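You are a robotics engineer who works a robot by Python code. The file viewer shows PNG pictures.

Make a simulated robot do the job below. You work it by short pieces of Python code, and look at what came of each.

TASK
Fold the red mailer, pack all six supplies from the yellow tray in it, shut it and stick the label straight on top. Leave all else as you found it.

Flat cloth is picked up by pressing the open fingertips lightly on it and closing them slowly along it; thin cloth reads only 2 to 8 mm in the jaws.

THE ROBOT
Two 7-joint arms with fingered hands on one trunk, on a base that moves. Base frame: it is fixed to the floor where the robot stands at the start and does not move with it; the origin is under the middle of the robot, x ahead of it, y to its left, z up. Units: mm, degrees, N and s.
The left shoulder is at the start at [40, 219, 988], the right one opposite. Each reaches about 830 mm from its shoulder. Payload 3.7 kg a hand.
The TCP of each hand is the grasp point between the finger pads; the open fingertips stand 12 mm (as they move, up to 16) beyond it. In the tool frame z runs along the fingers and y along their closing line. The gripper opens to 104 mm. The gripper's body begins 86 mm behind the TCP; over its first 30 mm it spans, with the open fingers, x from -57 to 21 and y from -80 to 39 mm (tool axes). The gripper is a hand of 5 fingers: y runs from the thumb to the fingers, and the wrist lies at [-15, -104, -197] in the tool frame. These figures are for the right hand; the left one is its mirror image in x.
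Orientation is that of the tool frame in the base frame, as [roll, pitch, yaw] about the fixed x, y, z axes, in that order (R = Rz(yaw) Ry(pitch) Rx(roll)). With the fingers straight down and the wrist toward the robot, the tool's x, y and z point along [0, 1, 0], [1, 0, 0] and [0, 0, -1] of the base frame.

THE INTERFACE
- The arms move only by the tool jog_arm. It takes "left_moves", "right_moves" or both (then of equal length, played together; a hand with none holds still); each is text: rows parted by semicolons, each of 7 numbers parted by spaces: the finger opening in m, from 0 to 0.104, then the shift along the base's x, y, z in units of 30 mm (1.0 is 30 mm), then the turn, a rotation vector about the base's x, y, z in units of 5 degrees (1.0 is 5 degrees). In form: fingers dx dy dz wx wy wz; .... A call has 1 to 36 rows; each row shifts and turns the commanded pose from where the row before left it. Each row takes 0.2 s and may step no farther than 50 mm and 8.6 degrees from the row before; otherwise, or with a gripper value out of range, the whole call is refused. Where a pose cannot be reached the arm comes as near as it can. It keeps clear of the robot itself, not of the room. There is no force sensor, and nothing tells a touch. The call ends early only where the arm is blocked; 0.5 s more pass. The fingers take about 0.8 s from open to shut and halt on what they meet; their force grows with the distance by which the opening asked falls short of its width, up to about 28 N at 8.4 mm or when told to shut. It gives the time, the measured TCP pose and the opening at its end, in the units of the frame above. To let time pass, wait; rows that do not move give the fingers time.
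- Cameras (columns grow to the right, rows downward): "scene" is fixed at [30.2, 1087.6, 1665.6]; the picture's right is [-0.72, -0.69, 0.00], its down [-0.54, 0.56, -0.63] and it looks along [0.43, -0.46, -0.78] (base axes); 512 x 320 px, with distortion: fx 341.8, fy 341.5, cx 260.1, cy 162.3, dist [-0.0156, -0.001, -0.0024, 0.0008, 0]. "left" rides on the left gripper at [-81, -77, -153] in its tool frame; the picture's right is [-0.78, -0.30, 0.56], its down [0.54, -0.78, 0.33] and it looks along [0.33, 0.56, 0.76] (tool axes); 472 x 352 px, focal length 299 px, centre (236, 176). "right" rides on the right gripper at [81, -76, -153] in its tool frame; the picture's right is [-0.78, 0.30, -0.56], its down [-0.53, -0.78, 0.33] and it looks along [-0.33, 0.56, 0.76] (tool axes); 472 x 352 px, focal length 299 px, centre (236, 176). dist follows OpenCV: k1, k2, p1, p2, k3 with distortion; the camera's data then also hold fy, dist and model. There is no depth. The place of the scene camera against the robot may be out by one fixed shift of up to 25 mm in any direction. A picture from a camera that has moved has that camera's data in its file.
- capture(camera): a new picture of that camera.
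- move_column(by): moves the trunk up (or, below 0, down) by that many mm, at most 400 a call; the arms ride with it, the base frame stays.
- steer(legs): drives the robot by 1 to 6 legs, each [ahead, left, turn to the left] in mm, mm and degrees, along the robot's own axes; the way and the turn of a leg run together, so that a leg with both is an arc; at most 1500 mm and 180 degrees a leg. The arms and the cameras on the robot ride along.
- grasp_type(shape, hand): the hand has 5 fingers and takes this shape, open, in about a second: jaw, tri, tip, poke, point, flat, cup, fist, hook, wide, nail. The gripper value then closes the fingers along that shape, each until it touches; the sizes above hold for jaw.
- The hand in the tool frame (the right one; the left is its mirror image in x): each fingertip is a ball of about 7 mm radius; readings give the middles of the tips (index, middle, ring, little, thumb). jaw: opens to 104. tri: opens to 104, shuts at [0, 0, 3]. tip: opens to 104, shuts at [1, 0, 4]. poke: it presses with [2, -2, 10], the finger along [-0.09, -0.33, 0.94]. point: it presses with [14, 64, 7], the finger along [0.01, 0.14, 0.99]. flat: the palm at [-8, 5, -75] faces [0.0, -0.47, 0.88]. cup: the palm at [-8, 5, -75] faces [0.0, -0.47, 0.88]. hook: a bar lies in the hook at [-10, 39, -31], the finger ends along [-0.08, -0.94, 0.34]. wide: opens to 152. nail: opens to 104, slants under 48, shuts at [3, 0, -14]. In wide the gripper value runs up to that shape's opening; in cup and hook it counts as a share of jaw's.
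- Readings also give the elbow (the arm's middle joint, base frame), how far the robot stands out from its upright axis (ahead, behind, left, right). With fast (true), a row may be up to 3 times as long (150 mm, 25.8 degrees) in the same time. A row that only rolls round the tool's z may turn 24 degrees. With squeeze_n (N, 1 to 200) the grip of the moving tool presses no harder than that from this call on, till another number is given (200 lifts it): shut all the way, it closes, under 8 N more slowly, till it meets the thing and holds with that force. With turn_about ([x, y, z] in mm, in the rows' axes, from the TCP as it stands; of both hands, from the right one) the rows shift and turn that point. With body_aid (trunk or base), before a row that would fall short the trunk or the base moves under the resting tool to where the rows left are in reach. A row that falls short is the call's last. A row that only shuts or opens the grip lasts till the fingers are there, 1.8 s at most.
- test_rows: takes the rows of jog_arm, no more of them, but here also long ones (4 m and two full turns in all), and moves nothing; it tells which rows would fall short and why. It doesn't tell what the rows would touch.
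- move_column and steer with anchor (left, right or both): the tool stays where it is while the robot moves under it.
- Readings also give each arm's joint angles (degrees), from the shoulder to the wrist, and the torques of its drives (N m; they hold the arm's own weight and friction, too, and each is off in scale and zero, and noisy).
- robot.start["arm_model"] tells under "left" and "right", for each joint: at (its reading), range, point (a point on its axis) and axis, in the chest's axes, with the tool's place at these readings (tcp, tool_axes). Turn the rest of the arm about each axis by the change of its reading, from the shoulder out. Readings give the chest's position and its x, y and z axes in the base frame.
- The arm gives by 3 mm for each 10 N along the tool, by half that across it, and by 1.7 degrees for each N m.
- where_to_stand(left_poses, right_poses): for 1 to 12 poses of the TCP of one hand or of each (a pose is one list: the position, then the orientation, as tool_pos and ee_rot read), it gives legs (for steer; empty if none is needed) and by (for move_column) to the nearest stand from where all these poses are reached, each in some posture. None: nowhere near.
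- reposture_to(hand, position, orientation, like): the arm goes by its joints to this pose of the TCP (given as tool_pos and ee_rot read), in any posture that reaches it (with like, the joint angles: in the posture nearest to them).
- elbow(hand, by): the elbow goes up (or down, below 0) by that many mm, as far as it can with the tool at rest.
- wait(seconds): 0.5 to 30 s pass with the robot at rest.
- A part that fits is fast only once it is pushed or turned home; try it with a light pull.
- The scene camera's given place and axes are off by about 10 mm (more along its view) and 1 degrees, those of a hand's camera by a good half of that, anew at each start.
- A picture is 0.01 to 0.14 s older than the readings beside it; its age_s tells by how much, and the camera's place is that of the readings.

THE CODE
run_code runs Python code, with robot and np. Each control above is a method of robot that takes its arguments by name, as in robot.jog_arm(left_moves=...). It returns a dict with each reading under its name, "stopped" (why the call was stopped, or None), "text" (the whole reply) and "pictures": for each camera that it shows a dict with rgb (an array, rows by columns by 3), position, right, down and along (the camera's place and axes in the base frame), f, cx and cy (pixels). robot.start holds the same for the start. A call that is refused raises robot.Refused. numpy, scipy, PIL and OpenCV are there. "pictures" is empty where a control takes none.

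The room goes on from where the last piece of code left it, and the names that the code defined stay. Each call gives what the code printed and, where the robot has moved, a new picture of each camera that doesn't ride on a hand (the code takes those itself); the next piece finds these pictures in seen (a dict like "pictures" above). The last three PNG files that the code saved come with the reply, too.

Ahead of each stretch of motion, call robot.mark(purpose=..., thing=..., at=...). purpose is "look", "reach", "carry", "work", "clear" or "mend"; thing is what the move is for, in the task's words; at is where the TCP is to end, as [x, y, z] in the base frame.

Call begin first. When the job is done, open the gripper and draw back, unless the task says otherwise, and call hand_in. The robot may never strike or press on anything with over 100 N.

Request:
begin()

```text
The code runs in /workdir/runs/start0.
clock: 0.0
left_tool_pos: [337.4, 484.1, 970.9]
left_ee_rot: [-179.9, 0.1, 90.0]
left_grip_width: 103.6
left_shape: jaw
left_fingertips: [[-6.2, 58.1, 3.0], [11.1, 58.6, 4.0], [28.4, 60.6, -0.2], [43.0, 56.2, -18.6], [0.3, -58.8, 2.0]]
left_joint angles: [-9.7, 79.8, 58.5, 109.9, 87.2, -102.9, 11.4]
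left_joint torques: [3.59, 13.64, 4.53, 0.39, -0.15, 0.74, 0.14]
left_elbow: [45.0, 532.3, 949.8]
right_tool_pos: [420.0, 66.5, 1058.9]
right_ee_rot: [-180.0, 0.0, 90.0]
right_grip_width: 103.5
right_shape: jaw
right_fingertips: [[6.4, 57.6, 2.8], [-11.6, 58.1, 4.6], [-28.4, 59.7, 0.1], [-43.1, 56.4, -19.3], [0.3, -59.2, 2.2]]
right_joint angles: [122.7, 5.4, -75.7, 87.5, -95.0, 103.6, -99.0]
right_joint torques: [16.79, 3.17, 3.93, -4.04, -0.36, -0.17, 0.01]
right_elbow: [303.8, -229.0, 1163.0]
trunk travel left (down, up): [-225.0, 246.0]
robot x, y, heading: [-3.2, -0.2, 0.1]
stands out: [497.0, 428.0, 596.0, 289.0]
chest position: [0.8, 2.8, 987.3]
chest axes: [[1.0, 0.0, -0.0004], [0.0, 1.0, -0.0024], [0.0004, 0.0024, 1.0]]
at 0 s; pictures: scene
```

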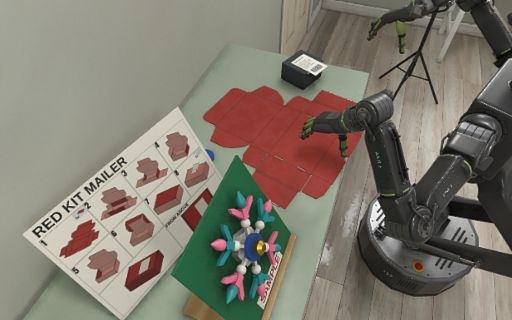

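```python
from PIL import Image
import cv2, json
print(robot.start.keys())
for k,v in robot.start.items():
    if k not in('pictures','text'): print(k,v)
def save(p,name,s=2):
    im=Image.fromarray(p['rgb']); im=im.resize((im.width*s,im.height*s),Image.LANCZOS); im.save(name)
P={}
for c in ['scene','left','right']:
    r=robot.capture(camera=c); p=r['pictures'][c]; P[c]=p
    print(c,{k:v for k,v in p.items() if k!='rgb'})
    save(p,c+'.png',3 if c=='scene' else 2)
```

```text
dict_keys(['stopped', 'text', 'clock', 'left_tool_pos', 'left_ee_rot', 'left_grip_width', 'left_shape', 'left_fingertips', 'left_joint angles', 'left_joint torques', 'left_elbow', 'right_tool_pos', 'right_ee_rot', 'right_grip_width', 'right_shape', 'right_fingertips', 'right_joint angles', 'right_joint torques', 'right_elbow', 'trunk travel left (down, up)', 'robot x, y, heading', 'stands out', 'chest position', 'chest axes', 'pictures', 'arm_model'])
stopped None
clock 0.0
left_tool_pos [337.4, 484.1, 970.9]
left_ee_rot [-179.9, 0.1, 90.0]
left_grip_width 103.6
left_shape jaw
left_fingertips [[-6.2, 58.1, 3.0], [11.1, 58.6, 4.0], [28.4, 60.6, -0.2], [43.0, 56.2, -18.6], [0.3, -58.8, 2.0]]
left_joint angles [-9.7, 79.8, 58.5, 109.9, 87.2, -102.9, 11.4]
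left_joint torques [3.59, 13.64, 4.53, 0.39, -0.15, 0.74, 0.14]
left_elbow [45.0, 532.3, 949.8]
right_tool_pos [420.0, 66.5, 1058.9]
right_ee_rot [-180.0, 0.0, 90.0]
right_grip_width 103.5
right_shape jaw
right_fingertips [[6.4, 57.6, 2.8], [-11.6, 58.1, 4.6], [-28.4, 59.7, 0.1], [-43.1, 56.4, -19.3], [0.3, -59.2, 2.2]]
right_joint angles [122.7, 5.4, -75.7, 87.5, -95.0, 103.6, -99.0]
right_joint torques [16.79, 3.17, 3.93, -4.04, -0.36, -0.17, 0.01]
right_elbow [303.8, -229.0, 1163.0]
trunk travel left (down, up) [-225.0, 246.0]
robot x, y, heading [-3.2, -0.2, 0.1]
stands out [497.0, 428.0, 596.0, 289.0]
chest position [0.8, 2.8, 987.3]
chest axes [[1.0, 0.0, -0.0004], [0.0, 1.0, -0.0024], [0.0004, 0.0024, 1.0]]
arm_model {'left': {'at': [-9.73, 79.85, 58.47, 109.91, 87.17, -102.95, 11.4], 'range': [[-66.0, 170.0], [-23.0, 147.0], [-147.0, 147.0], [2.0, 144.0], [-164.0, 164.0], [-115.0, 115.0], [-172.0, 172.0]], 'point': [[39.7, 148.2, 1.0], [39.7, 216.7, 1.1], [36.8, 310.4, -15.2], [43.4, 532.1, -38.4], [106.1, 533.2, 34.0], [231.1, 494.2, 184.0], [264.2, 494.4, 140.1]], 'axis': [[0.0, -1.0, -0.0024], [0.9857, 0.0004, -0.1686], [0.0297, -0.9848, 0.1713], [0.7534, -0.0906, -0.6513], [-0.6277, 0.1958, -0.7534], [-0.1584, -0.9797, -0.1227], [-0.6021, -0.0027, 0.7984]], 'slides': [False, False, False, False, False, False, False], 'tcp': [335.6, 479.9, -13.3], 'tool_axes': [[0.0006, 1.0, 0.0038], [1.0, -0.0006, 0.0003], [0.0003, 0.0038, -1.0]]}, 'right': {'at': [122.71, 5.42, -75.71, 87.45, -94.99, 103.58, -99.0], 'range': [[-66.0, 170.0], [-23.0, 147.0], [-147.0, 147.0], [2.0, 144.0], [-164.0, 164.0], [-115.0, 115.0], [-172.0, 172.0]], 'point': [[39.7, -153.0, 0.2], [39.7, -221.6, 0.1], [119.3, -230.7, 51.3], [304.2, -232.7, 175.9], [319.2, -145.6, 213.0], [315.3, 45.3, 269.4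], [348.4, 45.5, 225.4]], 'axis': [[0.0, -1.0, -0.0024], [0.5407, 0.0021, -0.8412], [0.8375, -0.0958, 0.538], [-0.5436, -0.2477, 0.802], [-0.0192, 0.9589, 0.2832], [-0.7886, 0.1596, -0.5938], [0.6019, 0.0031, -0.7986]], 'slides': [False, False, False, False, False, False, False], 'tcp': [419.8, 61.1, 72.2], 'tool_axes': [[0.0007, 1.0, 0.0044], [1.0, -0.0007, 0.0001], [0.0001, 0.0044, -1.0]]}}
scene {'position': array([  30.2, 1087.6, 1665.6]), 'right': array([-0.7248, -0.6889,  0.    ]), 'down': array([-0.535 ,  0.5629, -0.63  ]), 'along': array([ 0.434 , -0.4567, -0.7766]), 'f': 341.8, 'cx': 260.1, 'cy': 162.3, 'fy': 341.5, 'dist': array([-0.0156, -0.001 , -0.0024,  0.0008,  0.    ]), 'model': 'radial', 'age_s': 0.08}
left {'position': array([ 257.2,  404.5, 1123.2]), 'right': array([-0.2969, -0.7765, -0.5557]), 'down': array([-0.7773,  0.5346, -0.3318]), 'along': array([ 0.5547,  0.3335, -0.7623]), 'f': 298.6, 'cx': 236.0, 'cy': 176.0, 'age_s': 0.017}
right {'position': array([ 343.2,  147.7, 1211.3]), 'right': array([ 0.2957, -0.7757,  0.5575]), 'down': array([-0.7775, -0.5344, -0.3315]), 'along': array([ 0.5551, -0.3354, -0.7611]), 'f': 298.6, 'cx': 236.0, 'cy': 176.0, 'age_s': 0.021}
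at 0 s; pictures: scene.png, left.png, right.png
```

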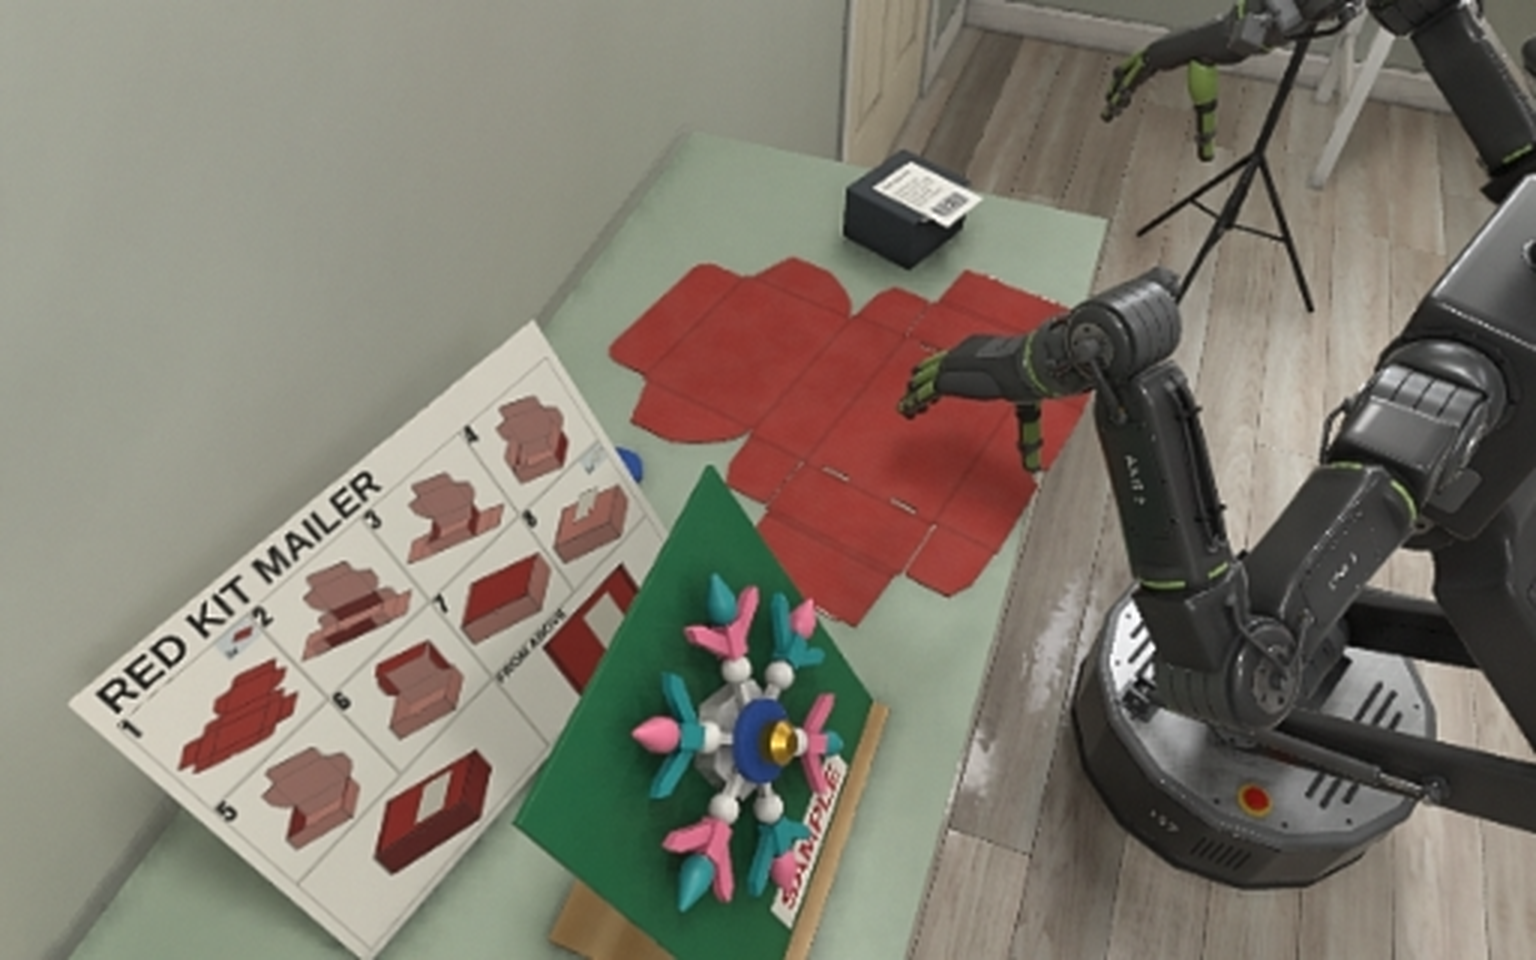

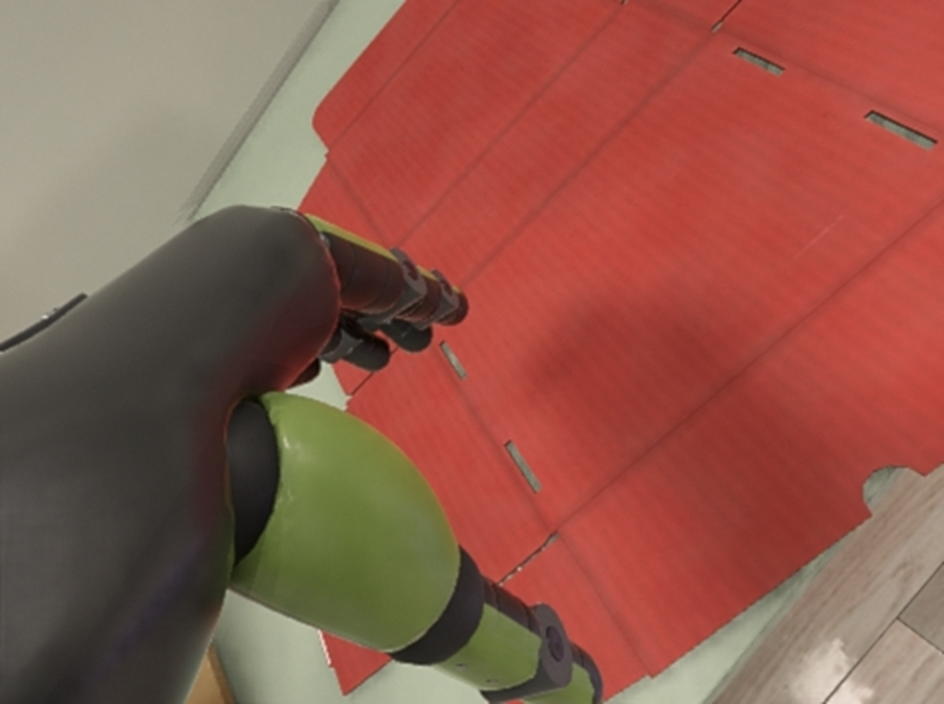

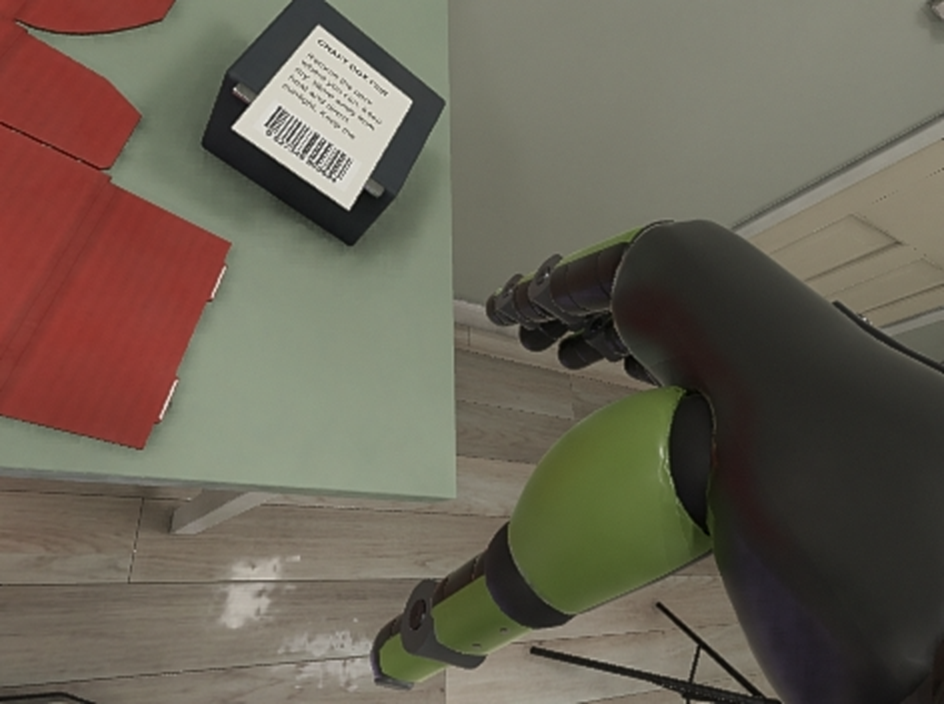

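```python
def ray(p,u,v):
    fy=p.get('fy',p['f'])
    if 'dist' in p:
        K=np.array([[p['f'],0,p['cx']],[0,fy,p['cy']],[0,0,1]])
        x,y=cv2.undistortPoints(np.array([[[u,v]]],float),K,np.array(p['dist']))[0,0]
    else: x,y=(u-p['cx'])/p['f'],(v-p['cy'])/fy
    d=x*np.array(p['right'])+y*np.array(p['down'])+np.array(p['along'])
    return np.array(p['position'],float),d/np.linalg.norm(d)
def onz(p,u,v,z):
    o,d=ray(p,u,v); return o+d*(z-o[2])/d[2]
def proj(p,X):
    X=np.asarray(X,float); D=X-np.array(p['position'])
    x=D@np.array(p['right']);y=D@np.array(p['down']);z=D@np.array(p['along'])
    x=x/z;y=y/z
    if 'dist' in p:
        k1,k2,p1,p2,k3=p['dist'];r2=x*x+y*y;f=1+k1*r2+k2*r2**2+k3*r2**3
        x,y=x*f+2*p1*x*y+p2*(r2+2*x*x),y*f+p1*(r2+2*y*y)+2*p2*x*y
    return np.stack([p['cx']+p['f']*x,p['cy']+p.get('fy',p['f'])*y],-1)
def tri(obs):
    A=np.zeros((3,3));b=np.zeros(3);rs=[]
    for p,u,v in obs:
        o,d=ray(p,u,v);M=np.eye(3)-np.outer(d,d);A+=M;b+=M@o;rs.append((o,M))
    X=np.linalg.solve(A,b);return X,[round(float(np.linalg.norm(M@(X-o))),1) for o,M in rs]
def crop(p,box,s,name):
    im=Image.fromarray(p['rgb']).crop(box); im=im.resize((im.width*s,im.height*s),Image.BICUBIC); im.save(name)
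crop(P['scene'],(10,95,240,320),6,'card.png')
crop(P['scene'],(190,40,380,220),7,'blank.png')
# features
S,L,R=P['scene'],P['left'],P['right']
print(tri([(S,1107/3,219/3),(R,455/2,498/2)]))
print(tri([(S,968/3,270/3),(R,231/2,243/2)]))
print(tri([(S,836/3,473/3),(L,454/2,360/2)]))
print(tri([(S,903/3,506/3),(L,523/2,467/2)]))
print(tri([(S,982/3,199/3),(R,352/2,209/2)]))
print(tri([(S,908/3,162/3),(R,412/2,103/2)]))
```

```text
(array([507.48705521, -57.57979489, 814.58031618]), [0.6, 0.6])
(array([572.05735971, 177.99204419, 834.5221087 ]), [5.3, 5.3])
(array([467.04108668, 544.0715303 , 835.22231022]), [2.1, 2.1])
(array([385.65529563, 528.46109414, 831.14698992]), [1.4, 1.4])
(array([599.37026412, 128.4573031 , 903.41324645]), [6.3, 6.3])
(array([712.63580727, 133.65827304, 907.9613111 ]), [6.5, 6.5])
at 0 s; pictures: card.png, blank.png
```

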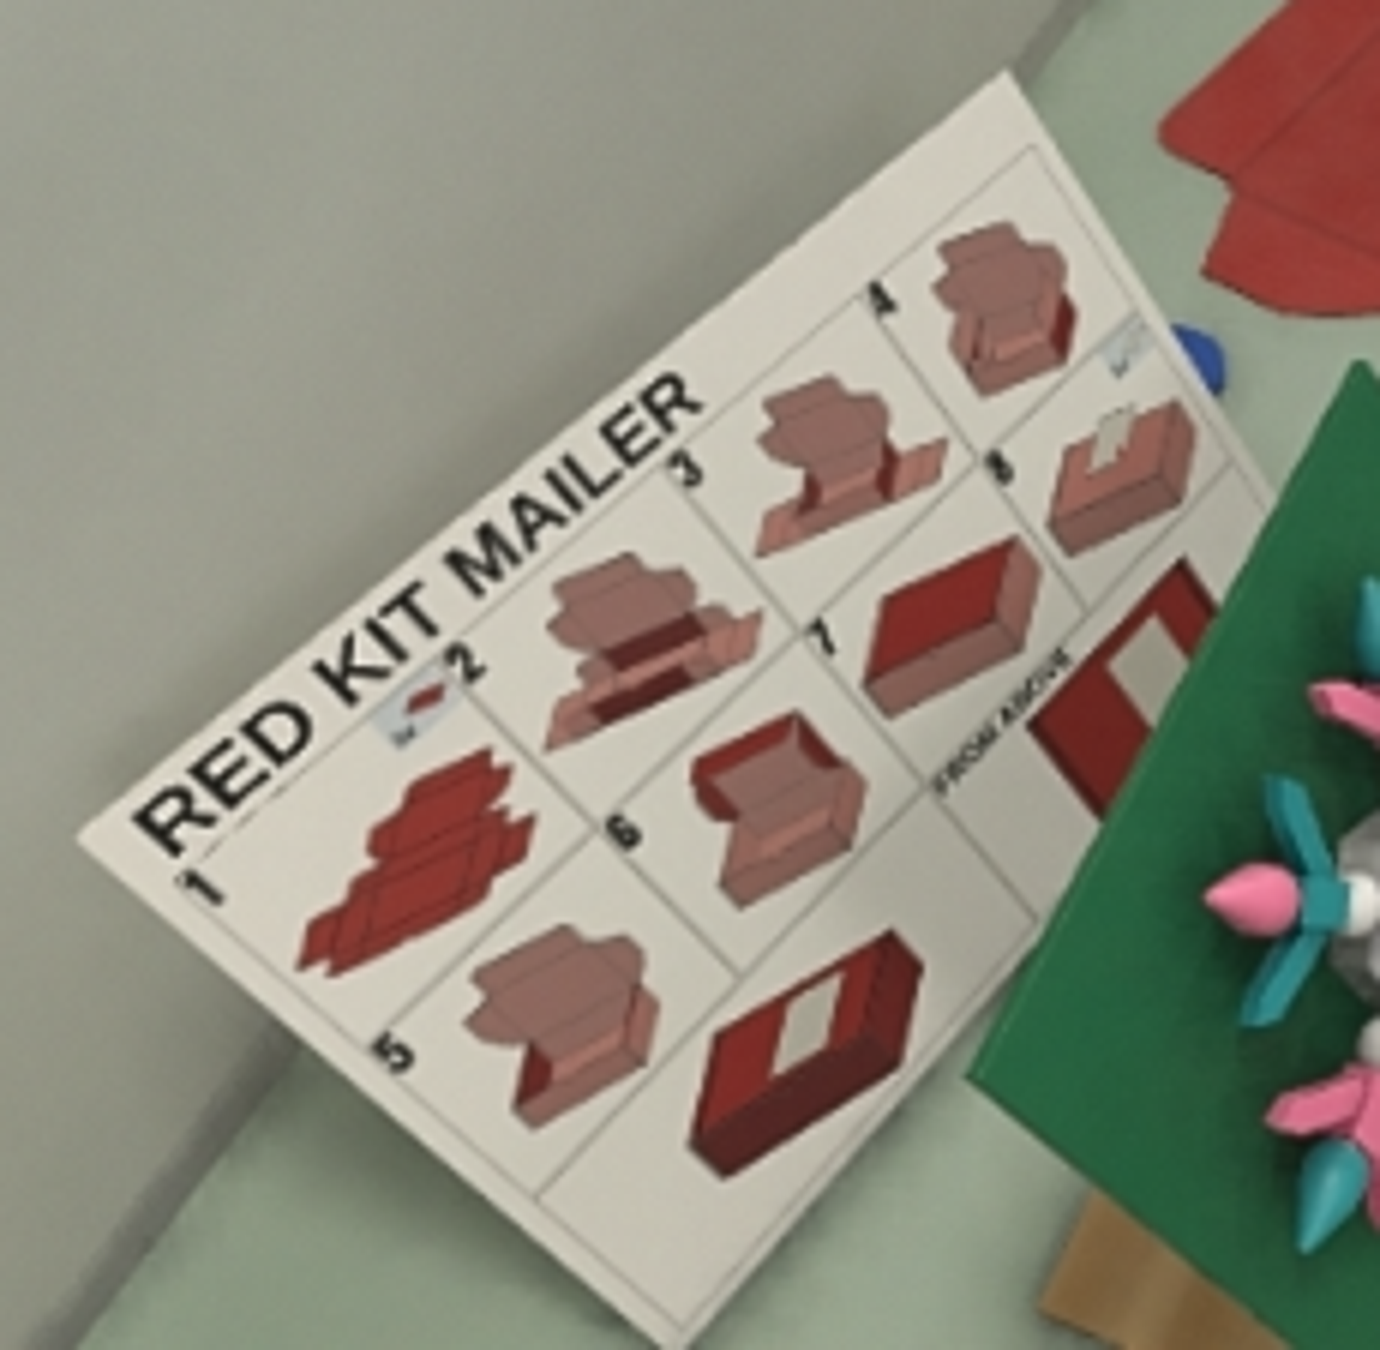

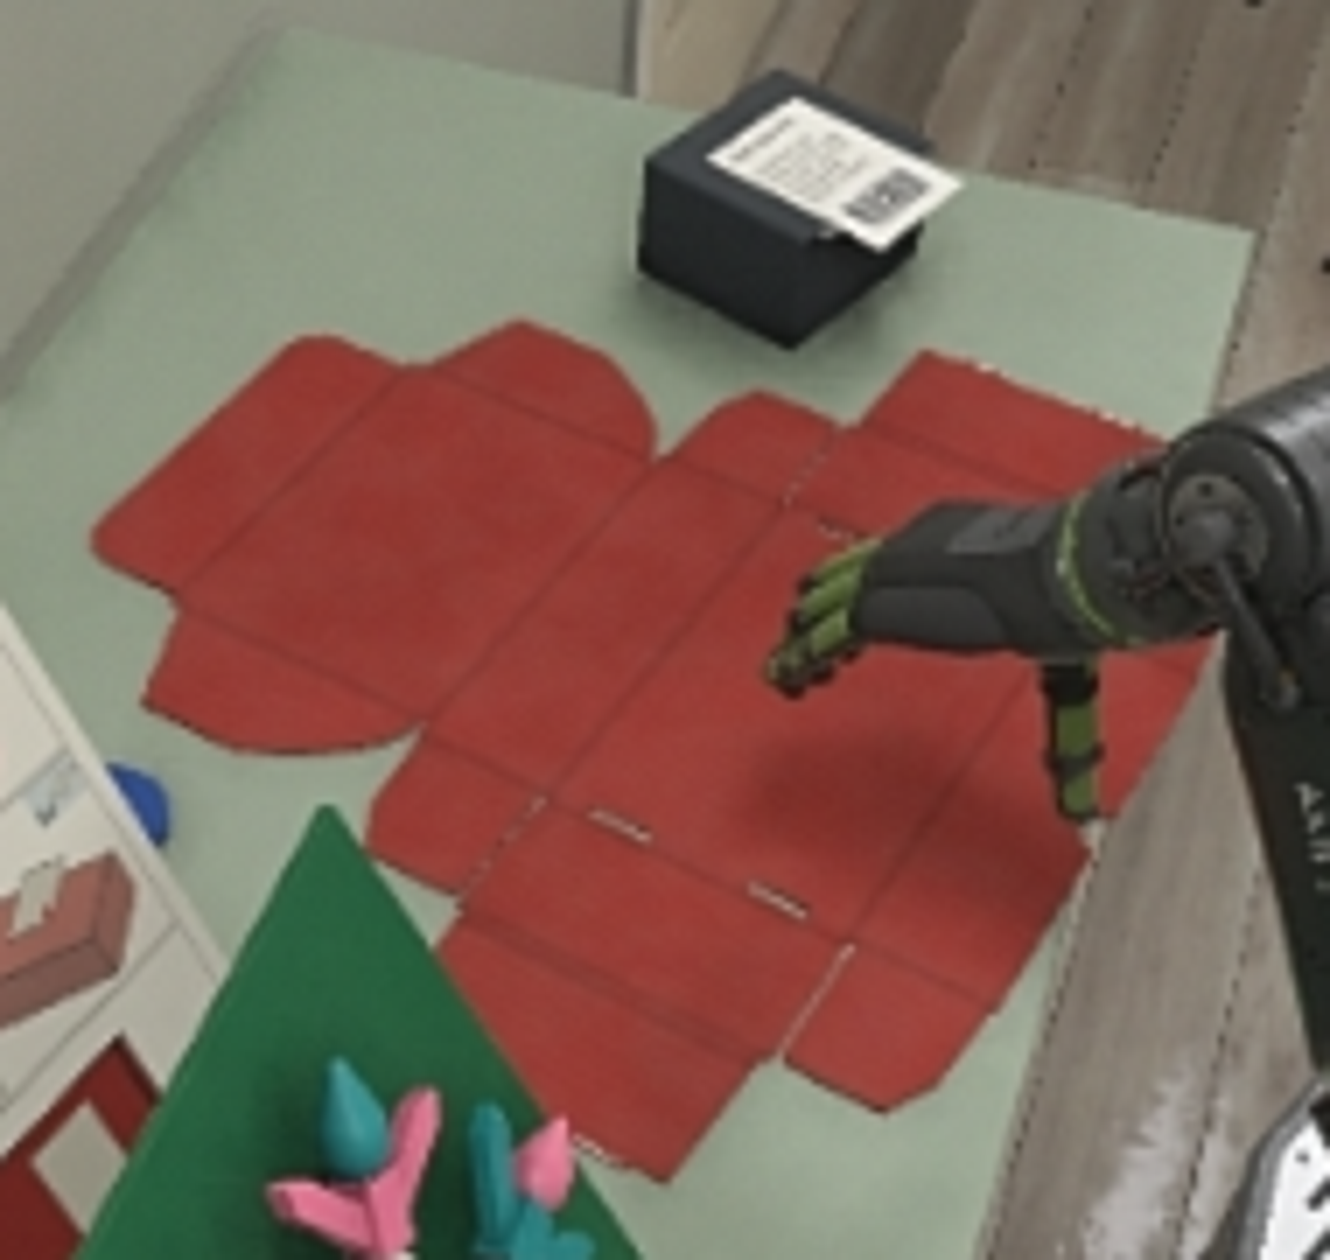

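```python
from PIL import ImageDraw
def ortho(p,z,xr=(150,1100),yr=(-150,1300),s=1.0,grid=100,name=None):
    # picture: up = +x, left = +y
    W=int((yr[1]-yr[0])*s);H=int((xr[1]-xr[0])*s)
    yy=yr[1]-(np.arange(W)+.5)/s; xx=xr[1]-(np.arange(H)+.5)/s
    Y,X=np.meshgrid(yy,xx); Q=np.stack([X,Y,np.full_like(X,z)],-1)
    uv=proj(p,Q).astype(np.float32)
    bad=((Q-p['position'])@np.array(p['along']))<=1
    uv[bad]=-10
    out=cv2.remap(p['rgb'],uv[...,0],uv[...,1],cv2.INTER_CUBIC)
    im=Image.fromarray(out);d=ImageDraw.Draw(im)
    if grid:
        for x in range(int(np.ceil(xr[0]/grid))*grid,int(xr[1]),grid):
            v=(xr[1]-x)*s;d.line([0,v,W,v],fill=(255,255,0),width=1);d.text((2,v),str(x),fill=(255,255,255))
        for y in range(int(np.ceil(yr[0]/grid))*grid,int(yr[1]),grid):
            u=(yr[1]-y)*s;d.line([u,0,u,H],fill=(255,255,0),width=1);d.text((u+2,2),str(y),fill=(255,255,255))
    if name: im.save(name)
    return im
ortho(S,830,name='oS.png');ortho(L,830,name='oL.png');ortho(R,830,name='oR.png')
```

```text
at 0 s; pictures: oS.png, oL.png, oR.png
```

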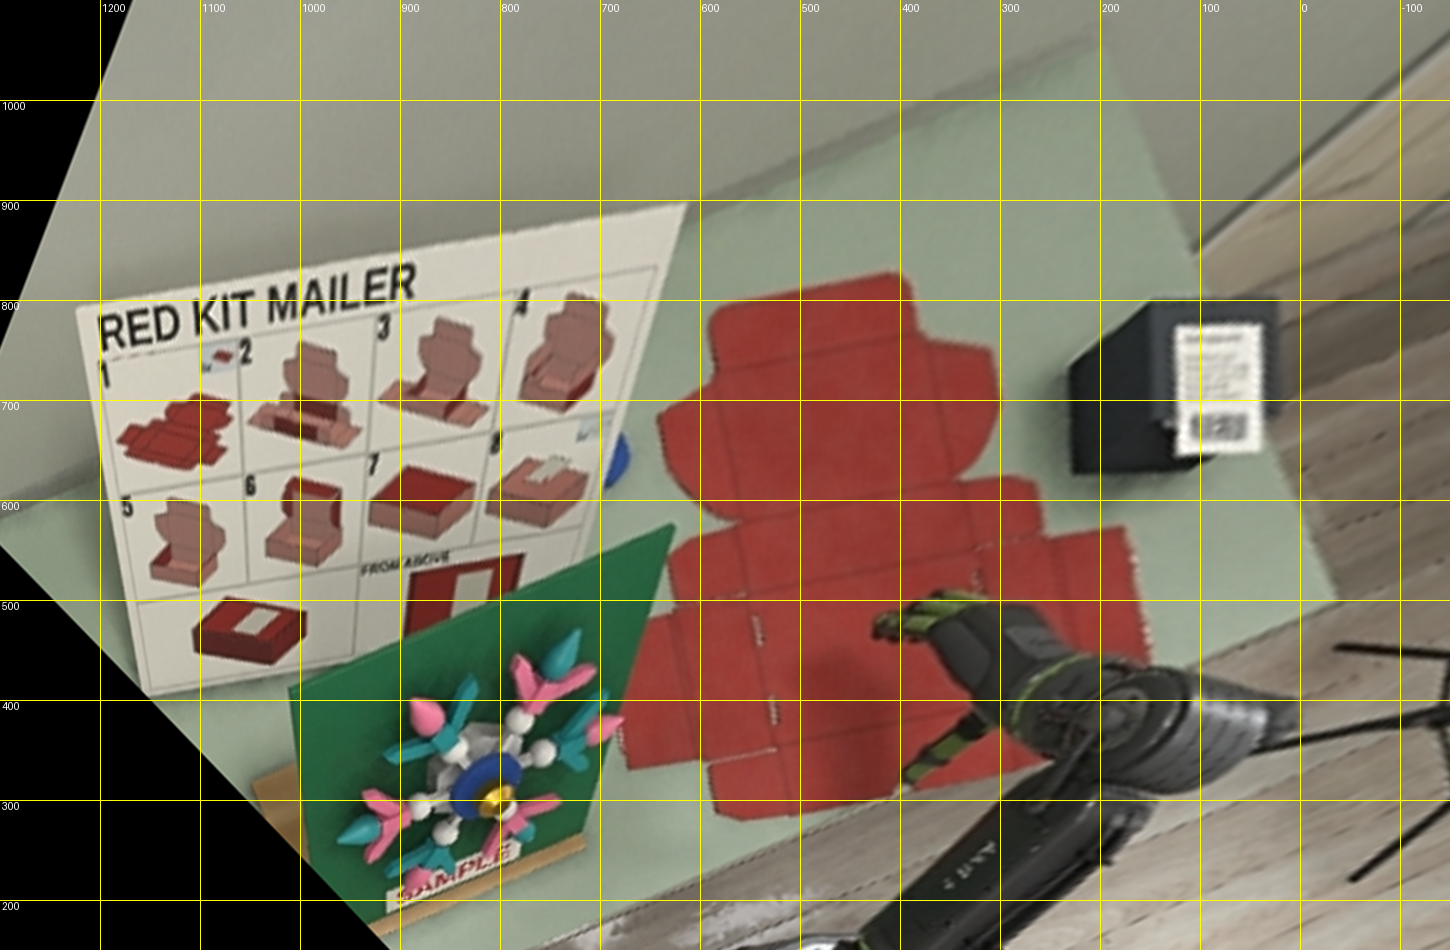

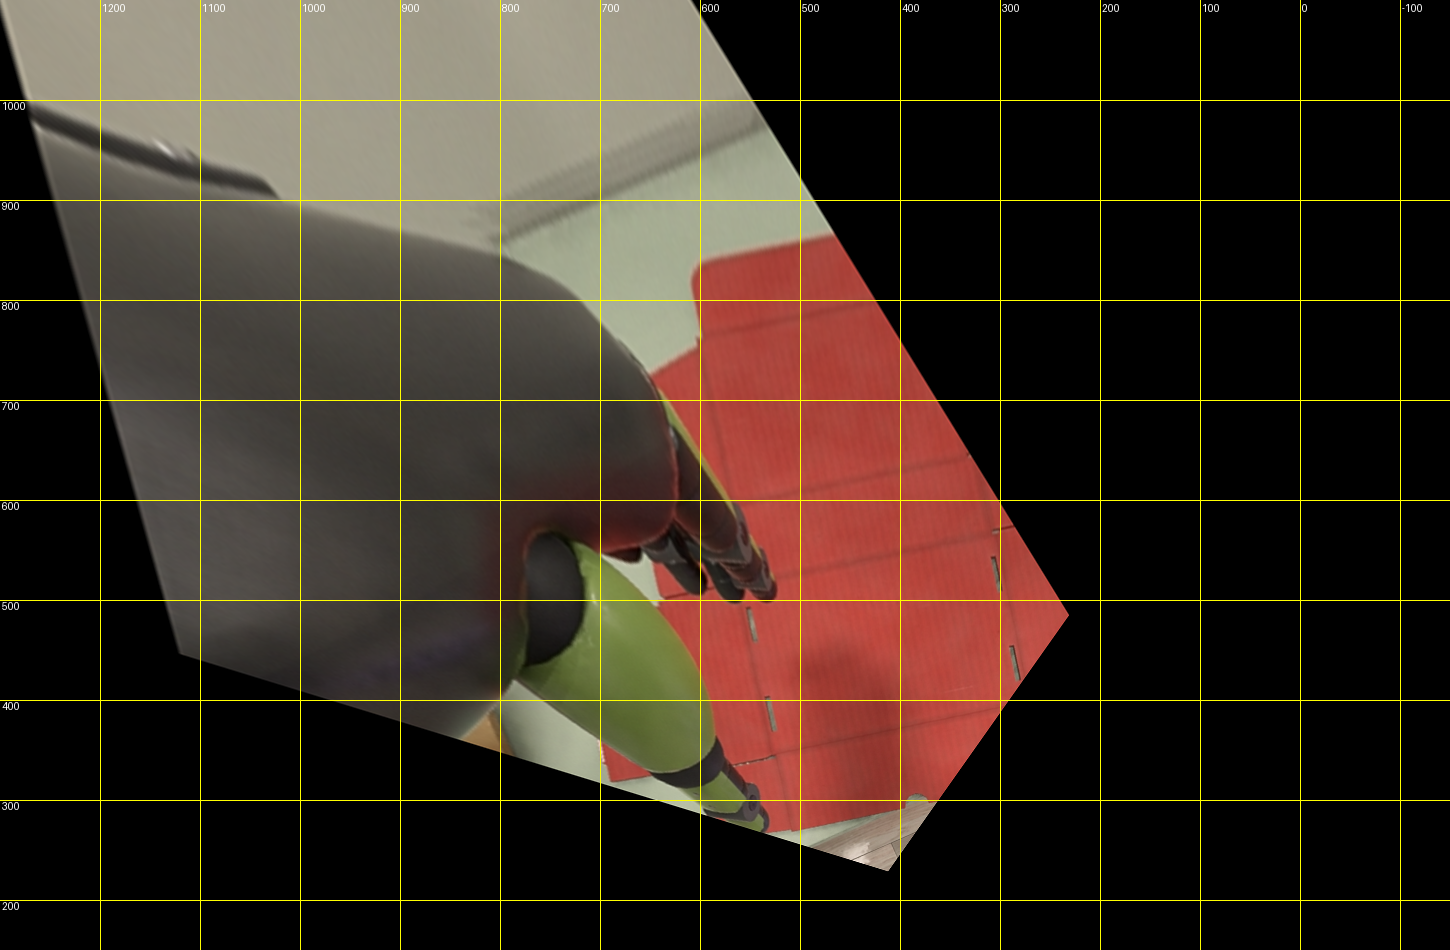

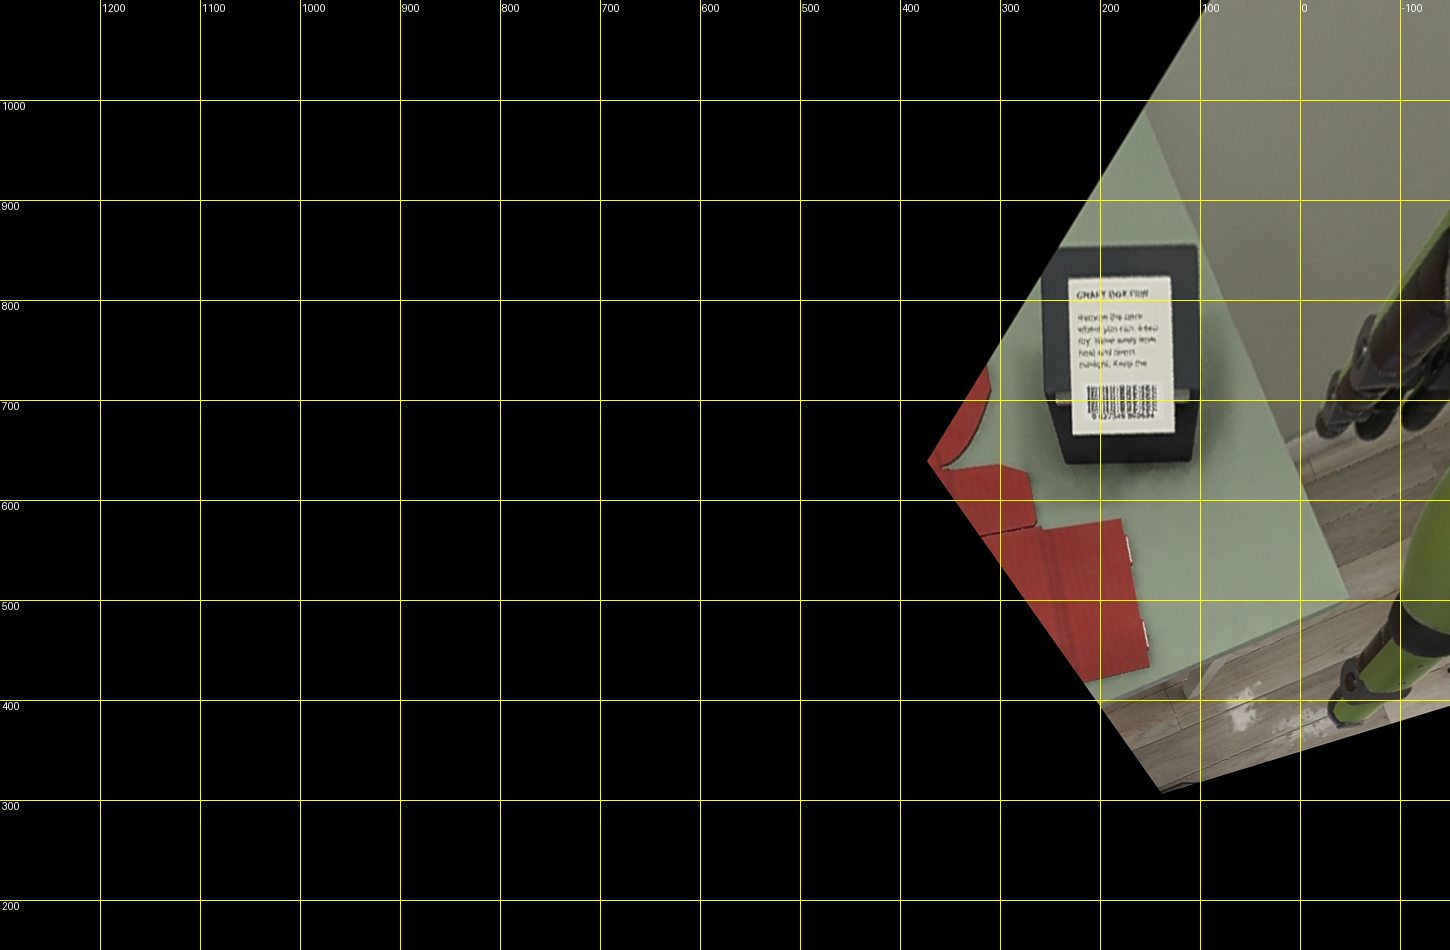

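```python
def zoom(p,box,s,name,step=10):
    im=Image.fromarray(p['rgb']).crop(box); im=im.resize((im.width*s,im.height*s),Image.BICUBIC)
    d=ImageDraw.Draw(im)
    for u in range(int(np.ceil(box[0]/step))*step,box[2],step):
        x=(u-box[0]+.5)*s; d.line([x,0,x,6],fill=(255,255,0)); d.text((x+1,6),str(u),fill=(255,255,0))
    for v in range(int(np.ceil(box[1]/step))*step,box[3],step):
        y=(v-box[1]+.5)*s; d.line([0,y,6,y],fill=(255,255,0)); d.text((8,y-5),str(v),fill=(255,255,0))
    im.save(name)
def avg(c,n=6):
    ps=[robot.capture(camera=c)['pictures'][c] for i in range(n)]
    p=dict(ps[-1]); p['rgb']=np.mean([q['rgb'].astype(float) for q in ps],0).round().astype(np.uint8); return p
S,L,R=avg('scene'),avg('left'),avg('right')
zoom(L,(132,0,472,352),4,'zl.png',20);zoom(R,(0,0,240,260),5,'zr.png',20);zoom(S,(190,40,380,220),8,'zs.png')
print(robot.capture(camera='scene')['clock'])
```

```text
Traceback (most recent call last):
  File "code4", line 15, in <module>
    print(robot.capture(camera='scene')['clock'])
          ~~~~~~~~~~~~~~~~~~~~~~~~~~~~~^^^^^^^^^
KeyError: 'clock'
at 0 s; pictures: zl.png, zr.png, zs.png
```

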